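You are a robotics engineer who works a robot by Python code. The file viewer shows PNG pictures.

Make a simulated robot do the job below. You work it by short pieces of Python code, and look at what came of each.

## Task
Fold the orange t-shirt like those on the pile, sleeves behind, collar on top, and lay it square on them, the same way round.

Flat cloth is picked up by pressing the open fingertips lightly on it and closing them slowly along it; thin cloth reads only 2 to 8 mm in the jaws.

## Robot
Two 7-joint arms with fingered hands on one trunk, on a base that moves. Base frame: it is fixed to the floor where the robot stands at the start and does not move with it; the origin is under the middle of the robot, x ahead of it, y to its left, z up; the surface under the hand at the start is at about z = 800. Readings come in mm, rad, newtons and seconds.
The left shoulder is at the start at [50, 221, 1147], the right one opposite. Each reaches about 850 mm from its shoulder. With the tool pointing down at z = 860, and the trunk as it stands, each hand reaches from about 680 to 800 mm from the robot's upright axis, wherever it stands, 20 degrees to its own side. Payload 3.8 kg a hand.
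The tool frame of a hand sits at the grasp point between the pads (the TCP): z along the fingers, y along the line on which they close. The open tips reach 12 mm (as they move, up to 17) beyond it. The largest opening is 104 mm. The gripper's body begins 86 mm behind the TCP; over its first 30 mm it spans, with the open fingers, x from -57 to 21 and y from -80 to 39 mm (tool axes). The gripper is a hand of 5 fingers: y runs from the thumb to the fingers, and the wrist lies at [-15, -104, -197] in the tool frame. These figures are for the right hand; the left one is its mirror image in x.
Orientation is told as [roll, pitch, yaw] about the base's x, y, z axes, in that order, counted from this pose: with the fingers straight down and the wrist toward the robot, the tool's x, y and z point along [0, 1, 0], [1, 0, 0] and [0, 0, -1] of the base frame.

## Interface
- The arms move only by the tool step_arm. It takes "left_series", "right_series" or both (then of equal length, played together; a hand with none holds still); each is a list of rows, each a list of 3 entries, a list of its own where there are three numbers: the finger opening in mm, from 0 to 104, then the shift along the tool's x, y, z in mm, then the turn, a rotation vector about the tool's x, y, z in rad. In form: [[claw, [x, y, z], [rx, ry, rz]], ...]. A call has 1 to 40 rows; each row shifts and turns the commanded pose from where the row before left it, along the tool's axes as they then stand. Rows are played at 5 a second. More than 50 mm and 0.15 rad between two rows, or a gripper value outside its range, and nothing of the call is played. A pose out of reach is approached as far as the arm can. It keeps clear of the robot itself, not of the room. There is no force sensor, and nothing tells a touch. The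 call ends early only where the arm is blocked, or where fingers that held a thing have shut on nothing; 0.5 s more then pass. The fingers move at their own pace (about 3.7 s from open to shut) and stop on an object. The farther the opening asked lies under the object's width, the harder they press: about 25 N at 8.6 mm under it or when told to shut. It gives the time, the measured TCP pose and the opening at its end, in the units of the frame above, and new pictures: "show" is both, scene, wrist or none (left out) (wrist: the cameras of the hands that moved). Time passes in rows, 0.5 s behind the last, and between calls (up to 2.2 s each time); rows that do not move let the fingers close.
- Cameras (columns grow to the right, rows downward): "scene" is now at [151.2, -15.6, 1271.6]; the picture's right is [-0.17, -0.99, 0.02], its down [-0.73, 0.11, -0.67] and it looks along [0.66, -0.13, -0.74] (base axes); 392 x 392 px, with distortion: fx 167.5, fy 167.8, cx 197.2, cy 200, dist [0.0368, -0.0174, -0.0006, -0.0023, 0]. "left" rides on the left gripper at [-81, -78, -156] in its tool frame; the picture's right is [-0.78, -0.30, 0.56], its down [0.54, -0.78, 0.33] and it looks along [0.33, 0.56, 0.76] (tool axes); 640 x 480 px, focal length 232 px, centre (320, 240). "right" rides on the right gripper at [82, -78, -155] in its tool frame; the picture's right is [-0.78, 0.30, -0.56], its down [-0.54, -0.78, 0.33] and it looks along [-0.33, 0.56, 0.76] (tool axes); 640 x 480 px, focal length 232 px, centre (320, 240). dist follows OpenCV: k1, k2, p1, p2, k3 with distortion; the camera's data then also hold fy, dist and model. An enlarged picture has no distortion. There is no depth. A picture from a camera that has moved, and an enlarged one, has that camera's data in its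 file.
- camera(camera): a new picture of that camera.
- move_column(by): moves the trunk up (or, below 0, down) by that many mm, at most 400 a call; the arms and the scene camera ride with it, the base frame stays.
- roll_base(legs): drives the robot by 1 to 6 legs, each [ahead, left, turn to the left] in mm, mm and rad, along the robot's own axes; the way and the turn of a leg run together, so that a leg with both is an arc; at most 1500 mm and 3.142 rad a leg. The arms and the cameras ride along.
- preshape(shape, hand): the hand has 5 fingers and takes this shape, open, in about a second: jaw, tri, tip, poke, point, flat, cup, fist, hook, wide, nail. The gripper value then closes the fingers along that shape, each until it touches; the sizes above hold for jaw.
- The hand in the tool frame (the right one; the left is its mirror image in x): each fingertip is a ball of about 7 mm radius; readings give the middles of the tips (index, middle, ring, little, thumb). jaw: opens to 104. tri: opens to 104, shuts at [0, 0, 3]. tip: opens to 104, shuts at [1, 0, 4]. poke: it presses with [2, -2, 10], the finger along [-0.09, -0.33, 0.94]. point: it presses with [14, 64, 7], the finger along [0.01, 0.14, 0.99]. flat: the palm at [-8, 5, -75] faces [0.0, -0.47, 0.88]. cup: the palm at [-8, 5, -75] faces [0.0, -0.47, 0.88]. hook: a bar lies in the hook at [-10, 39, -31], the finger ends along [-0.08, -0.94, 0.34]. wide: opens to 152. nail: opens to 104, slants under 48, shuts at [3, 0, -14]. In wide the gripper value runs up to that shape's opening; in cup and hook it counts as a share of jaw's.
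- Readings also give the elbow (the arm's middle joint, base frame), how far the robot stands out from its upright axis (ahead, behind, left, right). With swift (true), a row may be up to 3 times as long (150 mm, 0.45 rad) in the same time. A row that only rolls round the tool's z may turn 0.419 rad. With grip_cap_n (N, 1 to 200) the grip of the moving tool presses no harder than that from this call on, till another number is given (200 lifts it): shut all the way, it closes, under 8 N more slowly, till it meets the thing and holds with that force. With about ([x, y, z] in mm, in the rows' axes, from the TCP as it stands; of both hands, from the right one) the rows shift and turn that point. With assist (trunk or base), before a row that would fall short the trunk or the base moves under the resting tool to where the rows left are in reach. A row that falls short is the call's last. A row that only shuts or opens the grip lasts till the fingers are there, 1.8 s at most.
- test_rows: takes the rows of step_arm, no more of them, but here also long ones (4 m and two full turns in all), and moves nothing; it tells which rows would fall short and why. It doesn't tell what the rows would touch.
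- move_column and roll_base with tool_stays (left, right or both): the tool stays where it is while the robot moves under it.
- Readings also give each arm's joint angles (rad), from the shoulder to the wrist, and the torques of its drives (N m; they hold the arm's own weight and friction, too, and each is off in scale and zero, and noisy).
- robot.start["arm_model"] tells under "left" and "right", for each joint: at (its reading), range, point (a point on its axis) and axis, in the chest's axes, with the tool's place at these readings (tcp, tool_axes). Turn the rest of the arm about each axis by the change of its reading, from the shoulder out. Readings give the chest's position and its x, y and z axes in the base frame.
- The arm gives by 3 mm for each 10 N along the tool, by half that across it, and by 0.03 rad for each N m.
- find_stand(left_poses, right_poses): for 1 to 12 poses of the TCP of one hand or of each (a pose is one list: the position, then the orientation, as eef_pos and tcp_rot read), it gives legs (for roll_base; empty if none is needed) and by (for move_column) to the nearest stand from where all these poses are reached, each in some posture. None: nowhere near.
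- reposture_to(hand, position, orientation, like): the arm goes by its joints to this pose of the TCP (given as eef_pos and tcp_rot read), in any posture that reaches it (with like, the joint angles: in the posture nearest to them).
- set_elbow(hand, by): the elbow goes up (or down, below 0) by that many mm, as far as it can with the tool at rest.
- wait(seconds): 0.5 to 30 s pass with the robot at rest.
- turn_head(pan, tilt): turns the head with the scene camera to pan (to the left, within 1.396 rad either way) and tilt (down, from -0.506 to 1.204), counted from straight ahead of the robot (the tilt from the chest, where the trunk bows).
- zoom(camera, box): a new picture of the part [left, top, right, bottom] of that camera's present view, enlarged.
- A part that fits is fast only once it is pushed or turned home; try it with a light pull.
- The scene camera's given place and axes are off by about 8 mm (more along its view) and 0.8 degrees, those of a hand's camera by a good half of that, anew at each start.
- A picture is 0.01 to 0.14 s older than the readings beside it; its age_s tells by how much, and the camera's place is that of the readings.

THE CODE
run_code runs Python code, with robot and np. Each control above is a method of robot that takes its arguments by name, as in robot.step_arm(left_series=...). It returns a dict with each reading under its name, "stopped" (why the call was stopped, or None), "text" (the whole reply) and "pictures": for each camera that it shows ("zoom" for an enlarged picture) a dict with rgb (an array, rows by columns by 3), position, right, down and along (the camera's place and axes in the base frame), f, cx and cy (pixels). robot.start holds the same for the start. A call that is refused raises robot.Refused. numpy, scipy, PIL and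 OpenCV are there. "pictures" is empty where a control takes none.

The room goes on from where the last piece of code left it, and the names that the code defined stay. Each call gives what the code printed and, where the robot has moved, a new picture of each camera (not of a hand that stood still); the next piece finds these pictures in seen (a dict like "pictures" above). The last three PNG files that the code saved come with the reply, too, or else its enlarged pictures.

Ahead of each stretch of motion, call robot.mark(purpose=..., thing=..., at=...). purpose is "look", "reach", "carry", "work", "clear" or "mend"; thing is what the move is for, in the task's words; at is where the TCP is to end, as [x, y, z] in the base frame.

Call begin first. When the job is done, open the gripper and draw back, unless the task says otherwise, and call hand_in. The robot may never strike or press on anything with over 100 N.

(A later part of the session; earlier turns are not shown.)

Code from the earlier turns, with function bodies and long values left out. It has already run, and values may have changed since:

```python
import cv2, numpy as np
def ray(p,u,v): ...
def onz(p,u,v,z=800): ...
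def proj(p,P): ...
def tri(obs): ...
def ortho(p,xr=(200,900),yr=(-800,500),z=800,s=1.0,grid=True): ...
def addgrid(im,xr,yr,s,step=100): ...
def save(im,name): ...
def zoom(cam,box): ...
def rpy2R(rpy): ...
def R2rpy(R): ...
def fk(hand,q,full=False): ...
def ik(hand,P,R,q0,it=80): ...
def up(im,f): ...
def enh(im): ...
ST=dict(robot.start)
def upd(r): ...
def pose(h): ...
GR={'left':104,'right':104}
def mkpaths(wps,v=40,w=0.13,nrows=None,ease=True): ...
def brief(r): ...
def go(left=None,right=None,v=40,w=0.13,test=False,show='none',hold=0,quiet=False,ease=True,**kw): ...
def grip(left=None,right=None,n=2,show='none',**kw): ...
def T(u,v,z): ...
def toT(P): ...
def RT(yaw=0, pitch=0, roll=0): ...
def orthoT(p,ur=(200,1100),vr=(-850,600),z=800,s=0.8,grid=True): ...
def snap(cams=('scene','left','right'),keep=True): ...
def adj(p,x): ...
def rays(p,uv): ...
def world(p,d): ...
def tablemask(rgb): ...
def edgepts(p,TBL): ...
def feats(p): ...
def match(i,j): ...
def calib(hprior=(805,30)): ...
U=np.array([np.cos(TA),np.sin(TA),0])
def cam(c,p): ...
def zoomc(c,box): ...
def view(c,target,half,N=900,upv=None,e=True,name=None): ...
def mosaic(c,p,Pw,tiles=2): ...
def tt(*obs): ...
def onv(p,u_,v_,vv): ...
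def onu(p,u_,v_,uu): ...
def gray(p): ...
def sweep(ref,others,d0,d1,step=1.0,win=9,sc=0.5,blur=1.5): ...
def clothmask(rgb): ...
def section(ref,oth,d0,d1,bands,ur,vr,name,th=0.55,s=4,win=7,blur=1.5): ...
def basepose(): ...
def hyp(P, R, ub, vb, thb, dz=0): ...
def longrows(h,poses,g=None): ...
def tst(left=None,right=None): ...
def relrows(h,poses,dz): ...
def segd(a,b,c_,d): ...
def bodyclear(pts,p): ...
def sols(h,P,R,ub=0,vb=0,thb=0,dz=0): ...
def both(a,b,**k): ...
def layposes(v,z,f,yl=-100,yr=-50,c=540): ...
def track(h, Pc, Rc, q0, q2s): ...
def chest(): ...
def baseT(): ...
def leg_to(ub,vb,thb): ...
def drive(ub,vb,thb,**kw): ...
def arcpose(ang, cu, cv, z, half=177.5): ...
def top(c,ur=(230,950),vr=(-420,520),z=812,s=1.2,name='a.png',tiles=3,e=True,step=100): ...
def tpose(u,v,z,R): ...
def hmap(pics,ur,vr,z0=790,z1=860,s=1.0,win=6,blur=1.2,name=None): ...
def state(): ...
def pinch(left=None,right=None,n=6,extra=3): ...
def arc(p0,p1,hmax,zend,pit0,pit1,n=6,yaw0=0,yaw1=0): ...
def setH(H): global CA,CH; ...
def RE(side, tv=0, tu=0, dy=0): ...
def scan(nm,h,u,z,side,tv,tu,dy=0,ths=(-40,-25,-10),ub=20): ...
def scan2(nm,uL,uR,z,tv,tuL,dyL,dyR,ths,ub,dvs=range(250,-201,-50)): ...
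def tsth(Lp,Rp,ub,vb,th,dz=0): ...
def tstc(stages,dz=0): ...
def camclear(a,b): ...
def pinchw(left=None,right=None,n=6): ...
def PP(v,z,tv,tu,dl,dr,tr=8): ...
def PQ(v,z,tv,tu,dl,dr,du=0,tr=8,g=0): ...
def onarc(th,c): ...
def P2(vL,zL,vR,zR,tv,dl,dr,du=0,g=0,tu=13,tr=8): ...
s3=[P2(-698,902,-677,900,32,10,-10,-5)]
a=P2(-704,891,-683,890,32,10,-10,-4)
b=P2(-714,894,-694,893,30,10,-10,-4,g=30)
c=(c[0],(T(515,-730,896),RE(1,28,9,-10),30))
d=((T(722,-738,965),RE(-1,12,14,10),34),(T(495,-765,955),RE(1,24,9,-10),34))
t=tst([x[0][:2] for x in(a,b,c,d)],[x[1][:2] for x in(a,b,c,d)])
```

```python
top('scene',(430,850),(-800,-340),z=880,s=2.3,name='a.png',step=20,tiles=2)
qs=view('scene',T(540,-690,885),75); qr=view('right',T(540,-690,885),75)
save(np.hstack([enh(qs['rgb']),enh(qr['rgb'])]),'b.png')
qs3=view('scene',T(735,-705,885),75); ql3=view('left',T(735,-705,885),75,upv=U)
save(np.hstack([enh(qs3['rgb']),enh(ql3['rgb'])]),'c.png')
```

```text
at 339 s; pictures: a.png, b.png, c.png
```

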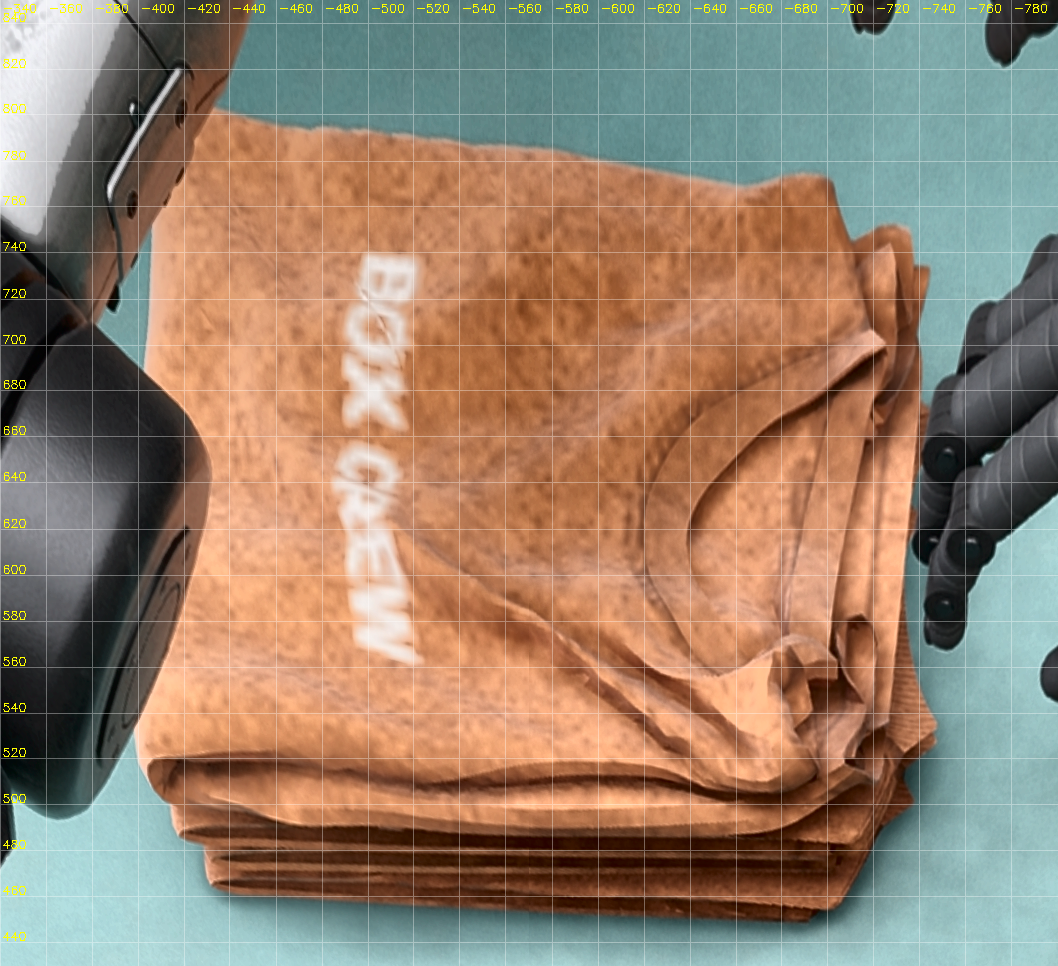

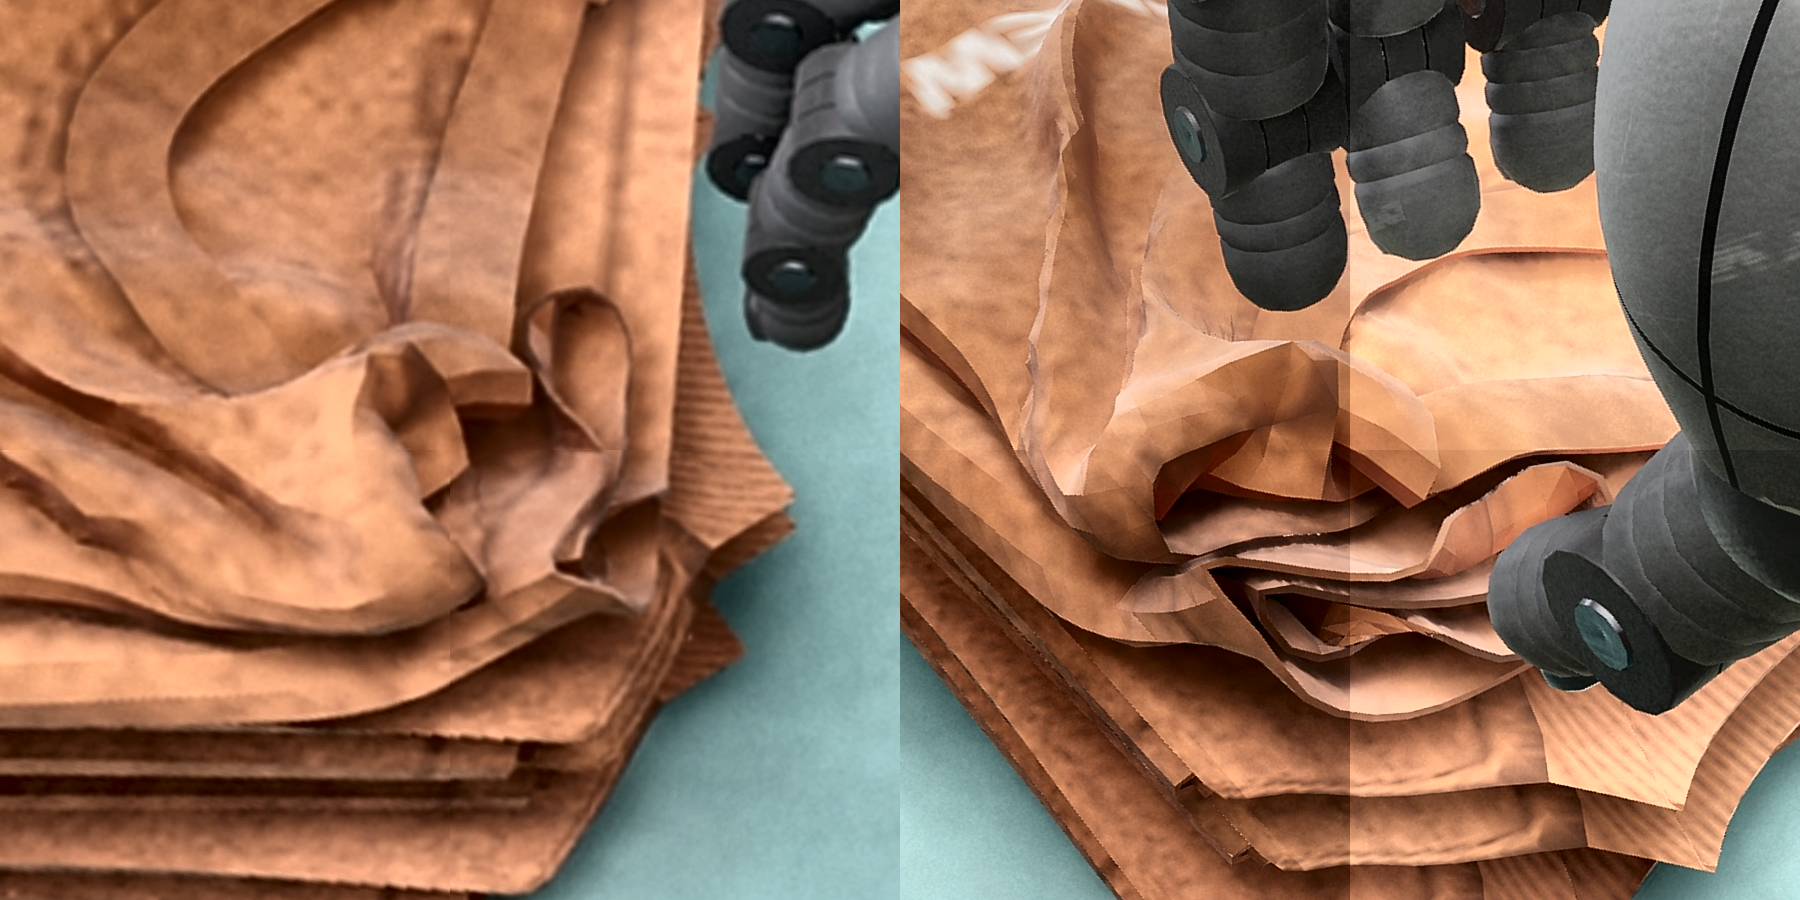

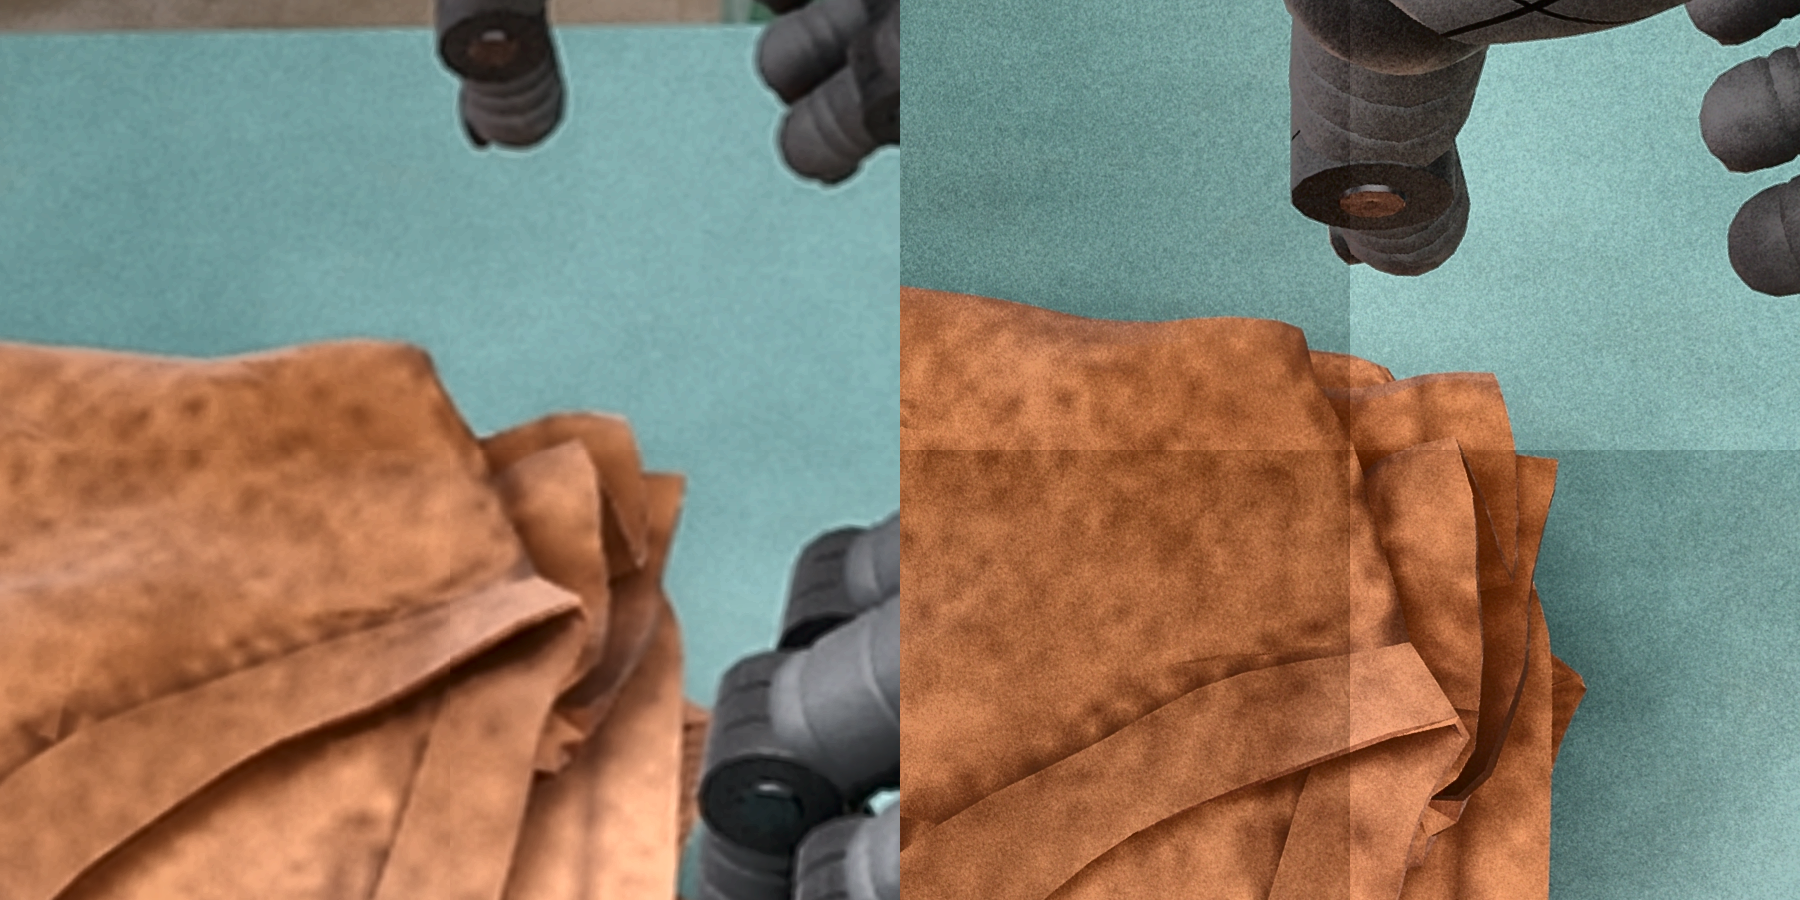

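```python
print('tip upper',tt((qs,530,372),(qr,540,467)))
print('tip lower',tt((qs,530,405),(qr,525,503)))
print('arch top',tt((qs,372,352),(qr,395,342)))
print('arch top2',tt((qs,410,342),(qr,438,362)))
print('seam a',tt((qs,467,465),(qr,432,455)))
print('seam b',tt((qs,425,498),(qr,330,478)),tt((qs,425,498),(qr,425,500)))
print('shoulder corner',tt((qs,485,590),(qr,265,550)))
print('hem loop',tt((qs,590,288),(qr,665,462)))
print('far collar tip',tt((qs3,582,603),(ql3,557,722)))
print('far collar base',tt((qs3,535,577),(ql3,510,643)))
print('far shoulder',tt((qs3,425,348),(ql3,402,328)))
print('far hem corner',tt((qs3,684,477),(ql3,657,460)), tt((qs3,628,420),(ql3,594,374)))
P=snap()
res=hmap([('scene',P['scene']),('left',P['left'])],(560,800),(-760,-540),z0=850,z1=925,name='a.png') if False else None
```

```text
tip upper (array([ 550.6, -703.4,  887.7]), array([3.4, 3.4]))
tip lower (array([ 547.7, -703.6,  882.2]), array([3.7, 3.7]))
arch top (array([ 541. , -677.3,  902.8]), array([3.4, 3.4]))
arch top2 (array([ 545.3, -683.4,  900.4]), array([3.5, 3.5]))
seam a (array([ 534. , -692.8,  888.2]), array([0.1, 0.1]))
seam b (array([ 520.8, -686.2,  889.6]), array([3.6, 3.6])) (array([ 538.4, -685.8,  873.6]), array([0.7, 0.7]))
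shoulder corner (array([ 501.5, -696. ,  890.2]), array([3.2, 3.2]))
hem loop (array([ 569.9, -713.9,  886.9]), array([4.3, 4.3]))
far collar tip (array([ 682.2, -722.3,  894.1]), array([2., 2.]))
far collar base (array([ 698.5, -715.9,  886.6]), array([1.7, 1.7]))
far shoulder (array([ 754.4, -699. ,  892.5]), array([2.2, 2.2]))
far hem corner (array([ 740.8, -743. ,  873.8]), array([1.8, 1.8])) (array([ 761.6, -734.1,  870.7]), array([2.6, 2.6]))
at 339 s; pictures: none, as the robot has not moved
```

```python
Lp=[(T(690,-640,1030),RT(-70,8,-5),34),(T(540,-330,1040),RT(-50,10,0),34)]
Rp=[(T(515,-740,975),RT(50,10,0),30),(T(547,-698,945),RT(0,0,0),26)]
t=tst([x[:2] for x in Lp],[x[:2] for x in Rp]+[(T(547,-698,885),RT(0)),(T(547,-740,890),RT(0)),(T(688,-718,892),RT(0,5)),(T(702,-742,892),RT(0,5))])
if 'every row is in reach' in t:
    robot.mark(purpose='mend',thing='orange t-shirt: bunched near shoulder and collar tip',at=T(547,-698,890).tolist())
    r=upd(robot.preshape(shape='tip',hand='right')); GR['right']=ST['right_grip_width']; print(ST['right_grip_width'],ST['right_fingertips'])
    r=go(left=Lp,right=Rp,v=32); state()
    qs=view('scene',T(545,-695,890),75); qr=view('right',T(545,-695,890),75)
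    save(np.hstack([enh(qs['rgb']),enh(qr['rgb'])]),'b.png')
    top('left',(430,850),(-800,-340),z=880,s=2.3,name='a.png',step=20,tiles=2)
```

```text
Traceback (most recent call last):
  File "code155", line 4, in <module>
    t=tst([x[:2] for x in Lp],[x[:2] for x in Rp]+[(T(547,-698,885),RT(0)),(T(547,-740,890),RT(0)),(T(688,-718,892),RT(0,5)),(T(702,-742,892),RT(0,5))])
  File "code62", line 15, in tst
    t=robot.test_rows(**a); print('  ',[(k[:5],v[:230]) for k,v in t.items() if 'fingertips' not in k and k not in('text','pictures','stopped')]); return t
Refused: give rows for one hand, or as many for the one as for the other
at 339 s; pictures: none, as the robot has not moved
```

```python
t1=tst([x[:2] for x in Lp],[x[:2] for x in Rp])
t2=tst(None,[x[:2] for x in Rp]+[(T(547,-698,885),RT(0)),(T(547,-740,890),RT(0)),(T(688,-718,892),RT(0,5)),(T(702,-742,892),RT(0,5))])
if 'every row is in reach' in t1:
    robot.mark(purpose='mend',thing='orange t-shirt: bunched near shoulder and collar tip',at=T(547,-698,890).tolist())
    r=upd(robot.preshape(shape='tip',hand='right')); GR['right']=ST['right_grip_width']; print(ST['right_grip_width'],ST['right_fingertips'])
    r=go(left=Lp,right=Rp,v=32); state()
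    qs=view('scene',T(545,-695,890),75); qr=view('right',T(545,-695,890),75)
    save(np.hstack([enh(qs['rgb']),enh(qr['rgb'])]),'b.png')
    top('left',(430,850),(-800,-340),z=880,s=2.3,name='a.png',step=20,tiles=2)
```

```text
[('every', '')]
   [('every', '')]
97.2 [[0.8, 58.3, 1.5], [-8.3, -4.7, -42.0], [-25.0, -8.1, -52.0], [-36.3, -9.5, -59.7], [0.0, -58.8, 2.1]]
t=343.4 stopped=None
 left T[541.8, -328.7, 1039.8] rot [-0.005, -0.178, -1.136] grip 33.8 q [0.17, 0.8, 0.69, 1.88, 1.42, -1.73, -0.61]
 right T[547.3, -698.5, 944.8] rot [-0.005, -0.005, -0.258] grip 25.9 q [1.62, 0.28, -1.66, 1.7, 0.88, -1.27, 1.3]
left [ 541.8 -328.7 1039.8] [-0.005, -0.178, -1.136] tips [[-6.5, 24.5, 3.9], [10.9, 23.3, 4.0], [26.7, 24.2, -0.6], [41.3, 27.0, -11.8], [-0.2, -25.0, 3.7]] tq [7.28, 10.96, 4.17, 3.77, 0.51, 0.6, 0.02]
right [ 547.3 -698.5  944.8] [-0.005, -0.005, -0.258] tips [[0.6, 20.1, 4.3], [-8.5, -4.2, -47.4], [-25.5, -6.9, -54.1], [-37.1, -8.2, -60.7], [0.3, -21.9, 3.0]] tq [16.13, 0.12, 7.49, 0.66, -0.61, 0.25, -0.05]
at 343 s; pictures: scene, right, left, b.png, a.png
```

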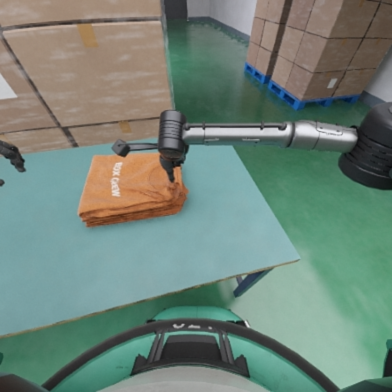

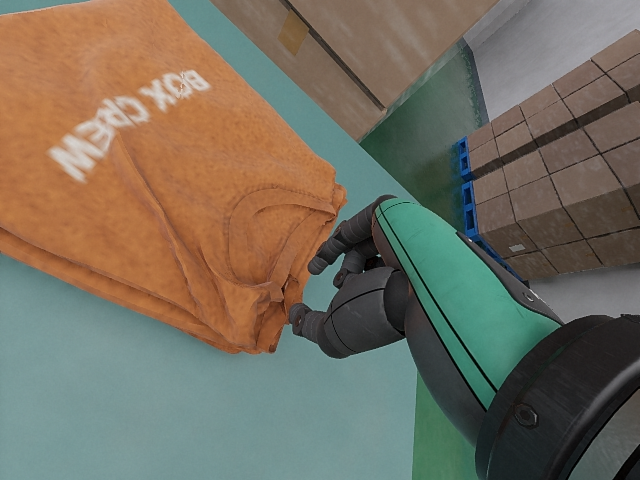

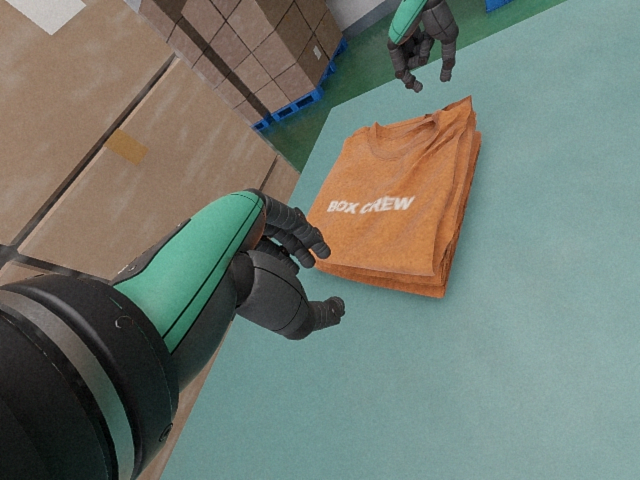

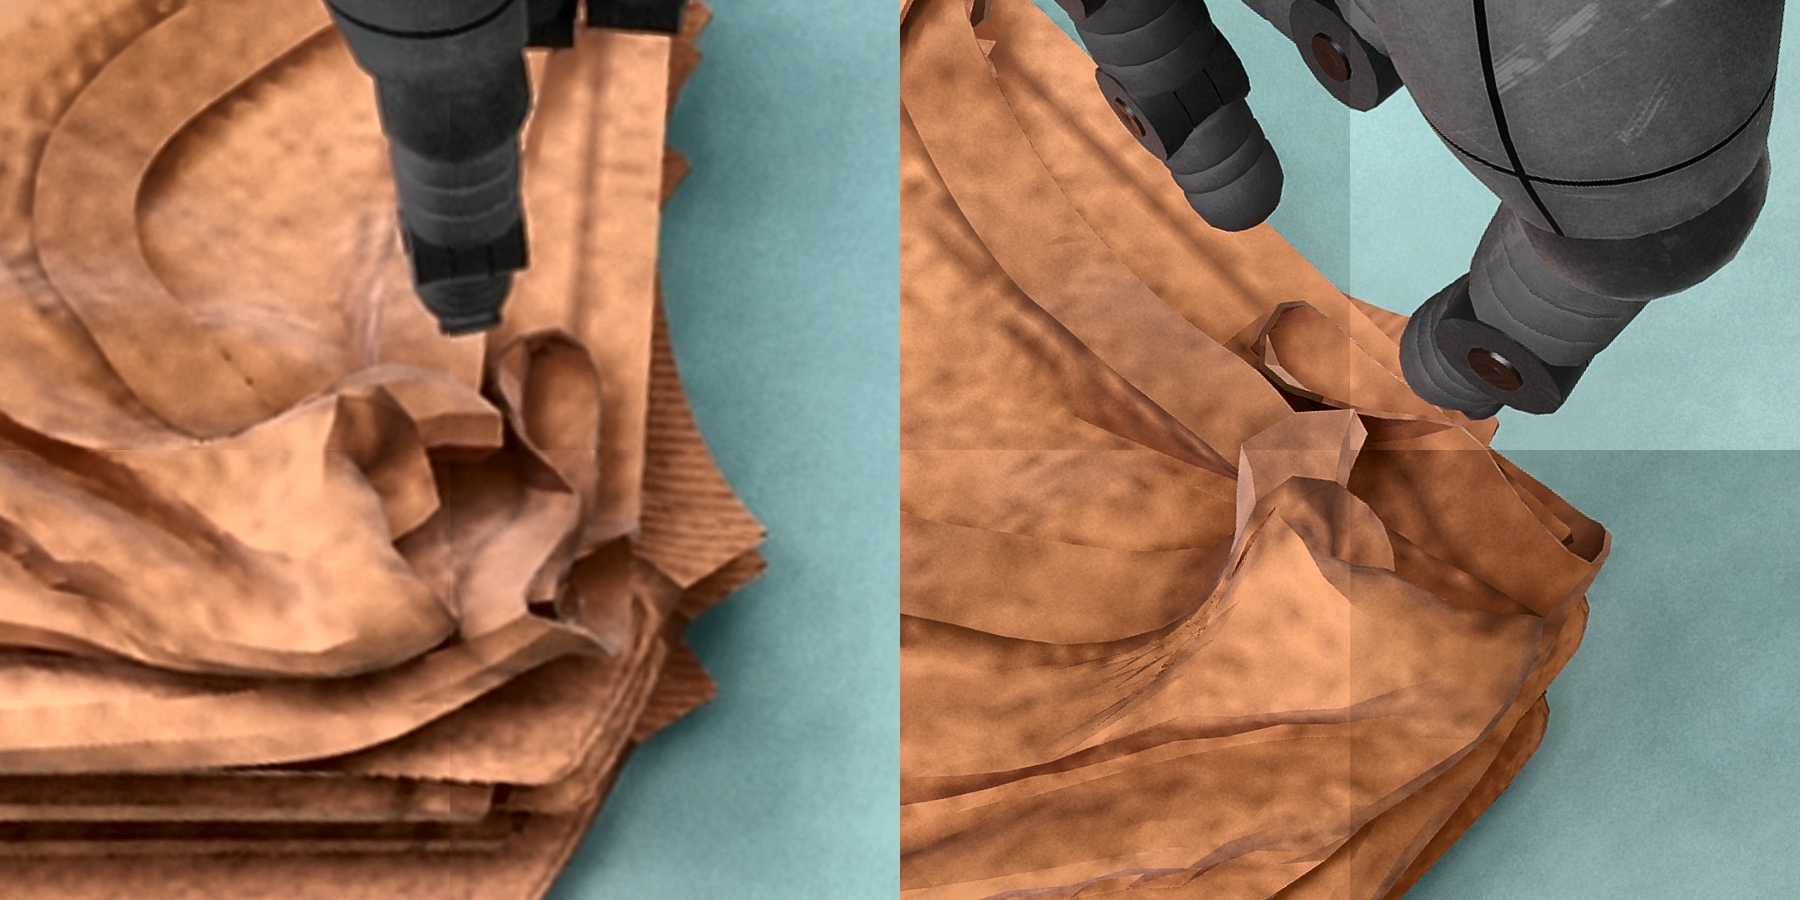

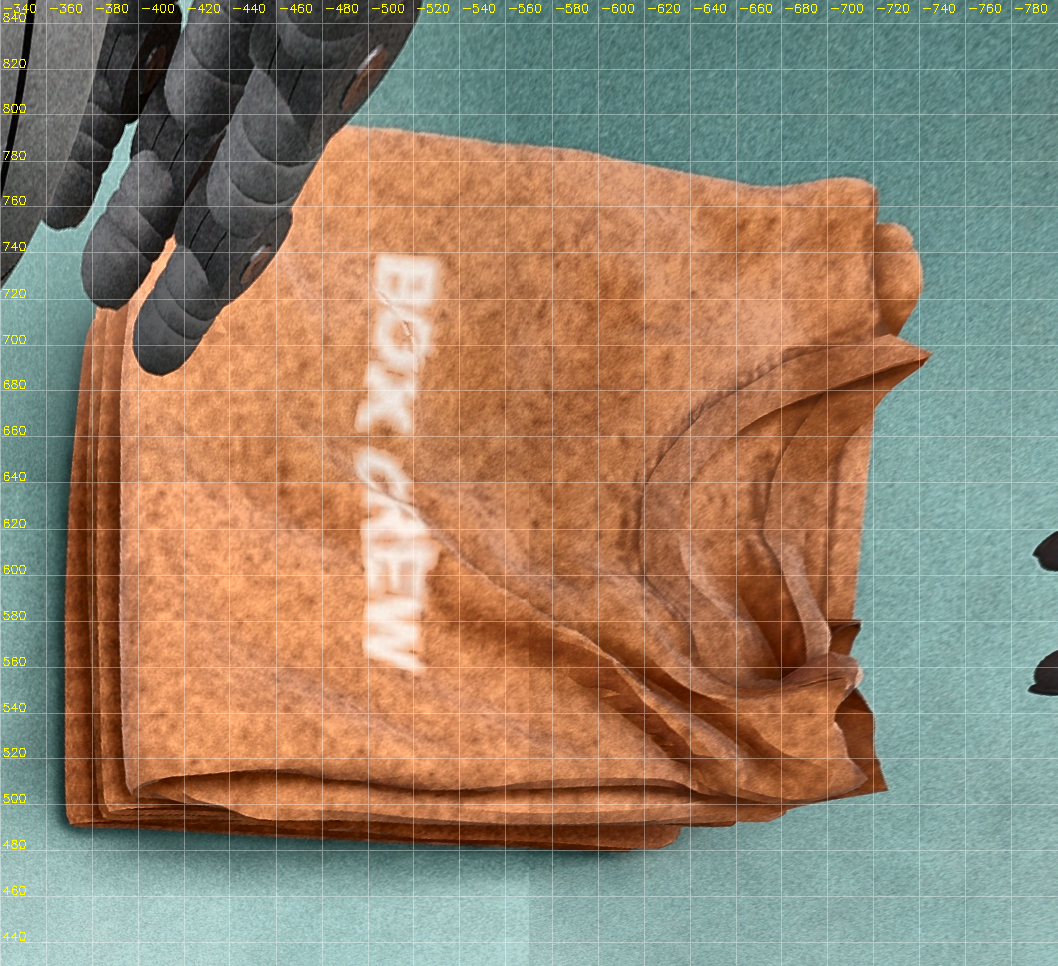

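```python
print('tip upper',tt((qs,500,413),(qr,458,412)))
print('tip lower',tt((qs,500,445),(qr,466,432)))
print('arch top',tt((qs,340,396),(qr,377,510)))
print('arch top2',tt((qs,380,386),(qr,400,479)))
print('loop',tt((qs,555,333),(qr,395,303)))
# where the scene and left cameras see the right fingertips, against where they are told
p,R=pose('right'); tips=[p+R@np.array(x) for x in ST['right_fingertips']]
ql=view('left',T(547,-698,915),70); qs4=view('scene',T(547,-698,915),70)
for q in (ql,qs4):
    im=enh(q['rgb']).copy()
    for x in (tips[0],tips[4],T(549,-703,885)):
        uv=proj(q,x); cv2.circle(im,tuple(int(k) for k in np.ravel(uv)[:2]),8,(0,255,255),2)
    q['im']=im
save(np.hstack([ql['im'],qs4['im']]),'a.png')
```

```text
tip upper (array([ 549.1, -701.9,  892.7]), array([1.9, 1.9]))
tip lower (array([ 547.4, -702.1,  886.9]), array([1.7, 1.7]))
arch top (array([ 542.1, -675.9,  905.3]), array([1.4, 1.4]))
arch top2 (array([ 543. , -682.1,  906.2]), array([1.8, 1.8]))
loop (array([ 574.3, -712.6,  886.2]), array([1.4, 1.4]))
at 343 s; pictures: a.png
```

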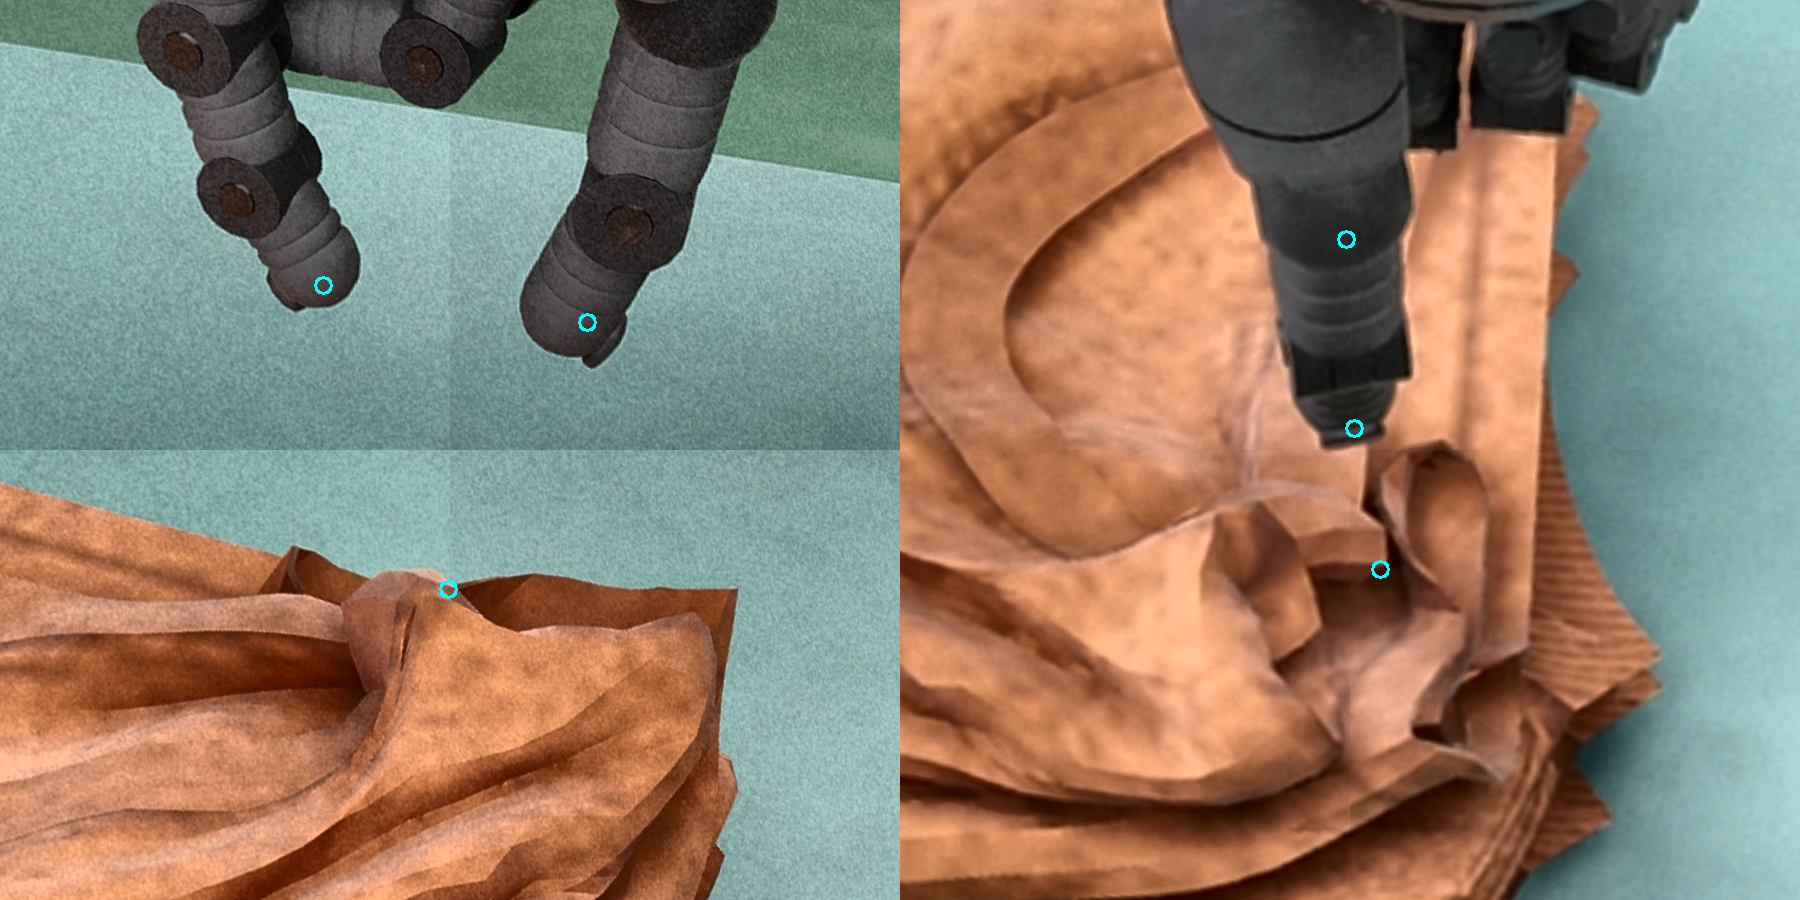

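```python
r=go(right=[(T(546,-694,912),RT(0),22),(T(546,-694,891),RT(0),22)],v=[16,9],quiet=True)
r=grip(right=0,n=3)
r=go(right=[(T(546,-708,905),RT(0),0)],v=7,quiet=True); state()
qs=view('scene',T(545,-695,890),85); qr=view('right',T(545,-695,890),85)
save(np.hstack([enh(qs['rgb']),enh(qr['rgb'])]),'b.png')
view('left',T(547,-690,895),85,name='a.png');
```

```text
t=347.2 stopped=None
 left T[541.0, -328.9, 1039.2] rot [-0.007, -0.175, -1.136] grip 33.8 q [0.17, 0.8, 0.69, 1.88, 1.42, -1.74, -0.61]
 right T[545.5, -693.6, 891.5] rot [-0.002, 0.005, -0.264] grip 0.0 q [1.55, 0.25, -1.72, 1.65, 0.8, -1.2, 1.36]
left [ 541.  -328.9 1039.2] [-0.007, -0.175, -1.136] tips [[-6.5, 24.5, 3.9], [10.9, 23.3, 4.0], [26.7, 24.2, -0.6], [41.3, 27.0, -11.8], [-0.2, -25.0, 3.7]] tq [6.84, 10.77, 4.57, 3.83, 0.48, 0.75, 0.0]
right [ 546.3 -708.2  904.8] [0.005, -0.005, -0.255] tips [[1.4, 7.1, 4.8], [-8.8, -2.6, -59.2], [-25.5, -5.3, -65.8], [-37.0, -4.6, -71.0], [-0.3, -4.9, 3.7]] tq [16.01, -0.9, 7.46, 0.66, -0.55, 0.26, -0.06]
at 349 s; pictures: scene, right, b.png, a.png
```

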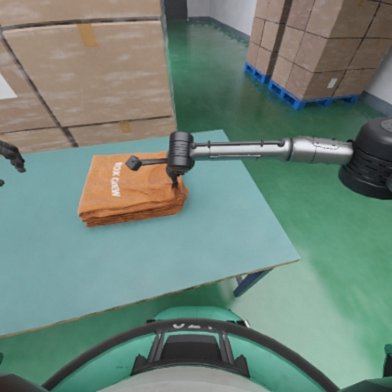

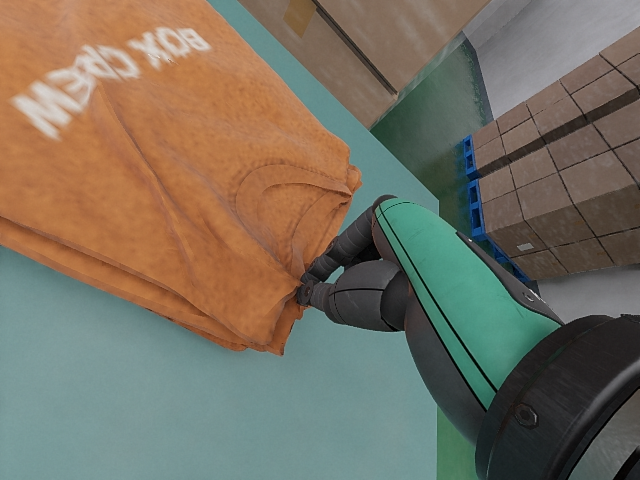

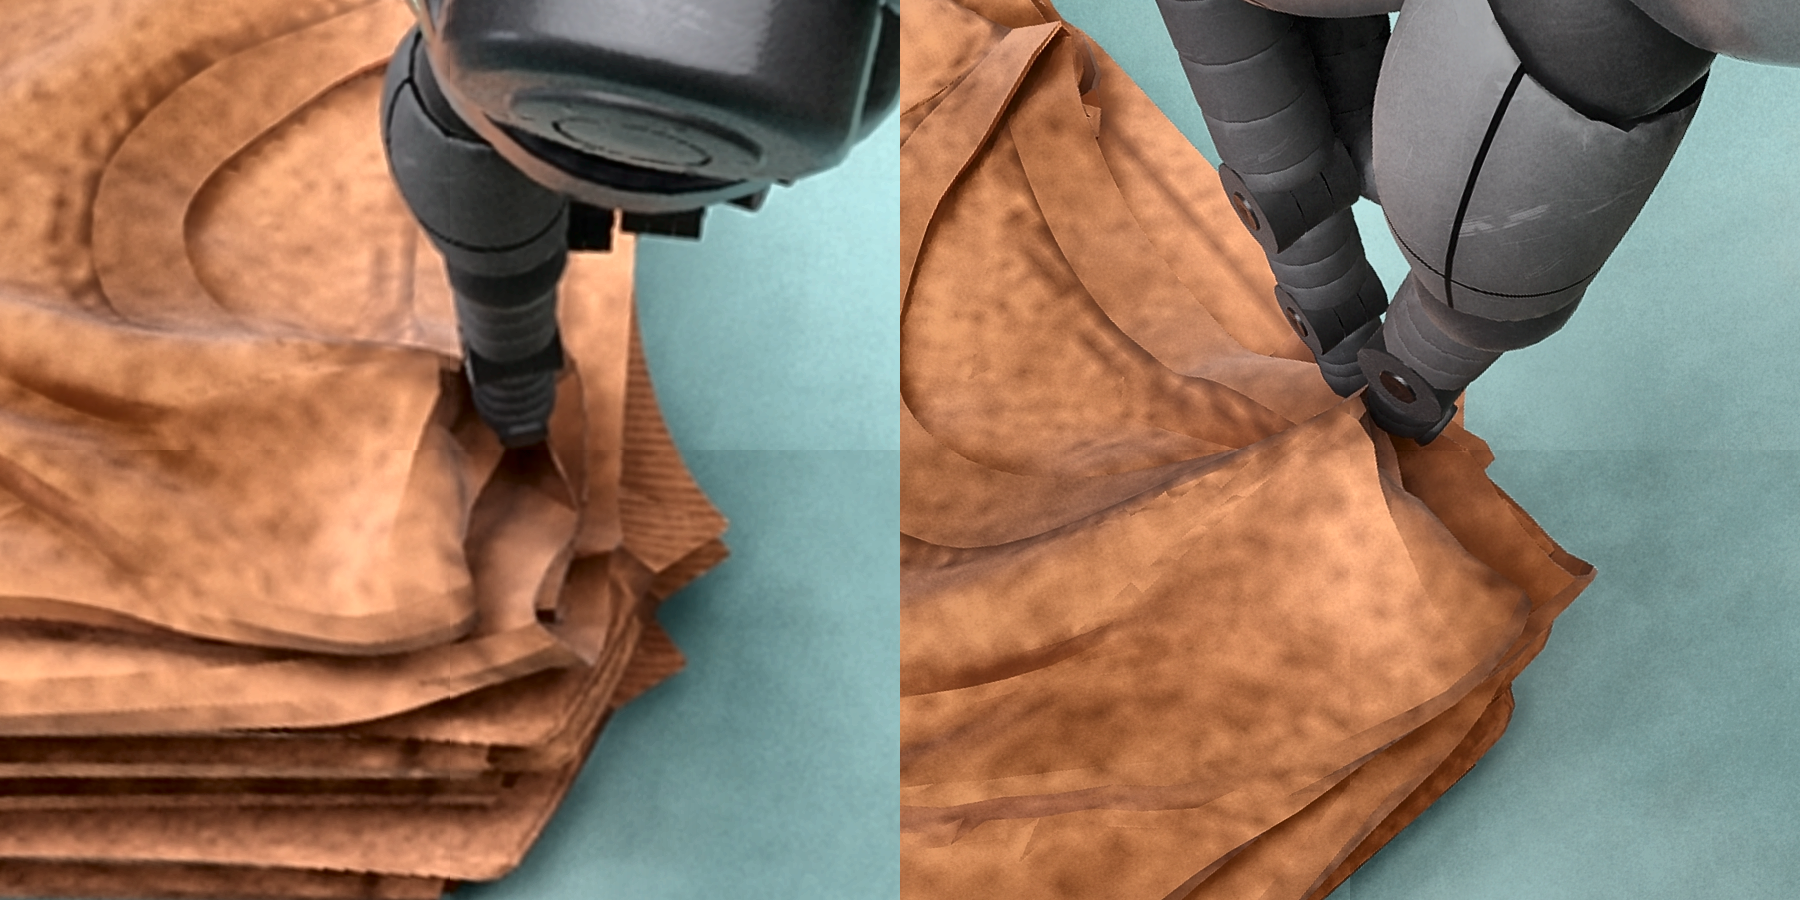

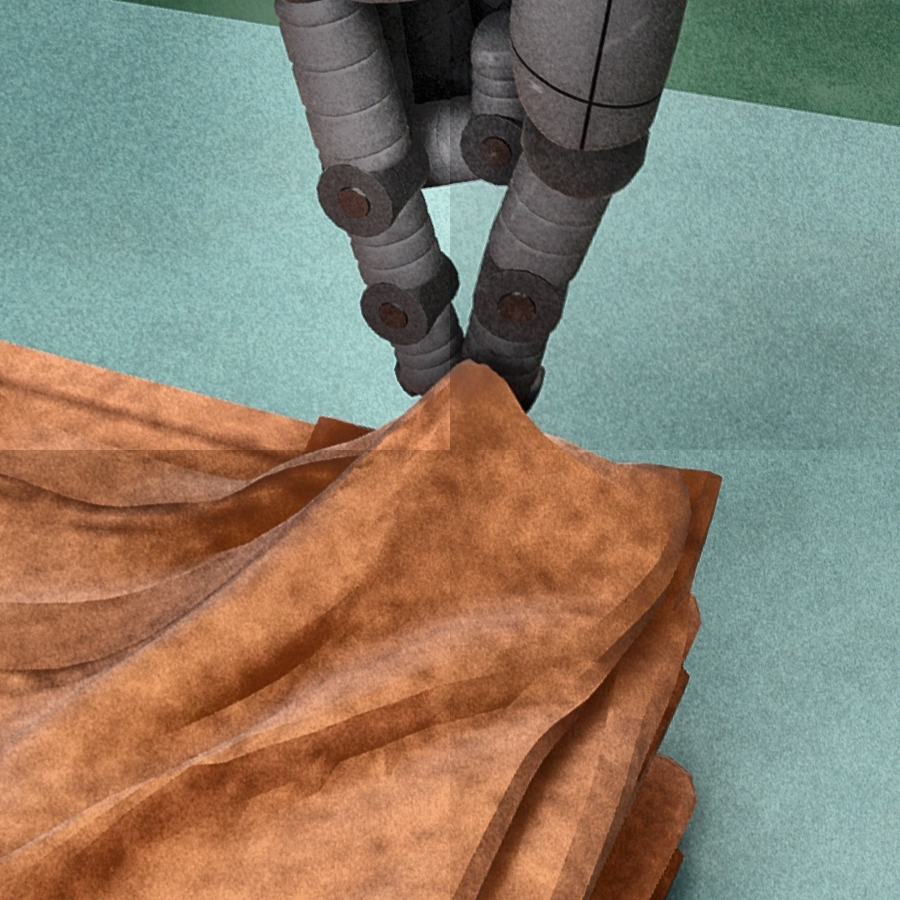

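```python
r=go(right=[(T(554,-728,912),RT(0),0),(T(558,-738,900),RT(0),0)],v=7,quiet=True); state()
qs=view('scene',T(545,-700,890),95); qr=view('right',T(545,-700,890),95)
save(np.hstack([enh(qs['rgb']),enh(qr['rgb'])]),'b.png')
view('left',T(600,-600,885),190,name='a.png');
top('scene',(430,850),(-800,-340),z=880,s=2.3,name='c.png',step=20,tiles=2)
```

```text
left [ 541.  -328.9 1039.2] [-0.007, -0.175, -1.136] tips [[-6.5, 24.5, 3.9], [10.9, 23.3, 4.0], [26.7, 24.2, -0.6], [41.3, 27.0, -11.8], [-0.2, -25.0, 3.7]] tq [7.15, 10.38, 4.48, 3.83, 0.54, 0.77, 0.03]
right [ 557.9 -737.9  899.7] [-0.004, -0.002, -0.262] tips [[1.7, 7.5, 5.3], [-8.8, -2.6, -59.2], [-25.5, -5.3, -65.8], [-37.0, -4.6, -71.0], [-0.3, -4.9, 3.7]] tq [17.47, 0.34, 7.4, 0.52, -0.58, 0.19, -0.05]
at 350 s; pictures: scene, right, b.png, a.png, c.png
```

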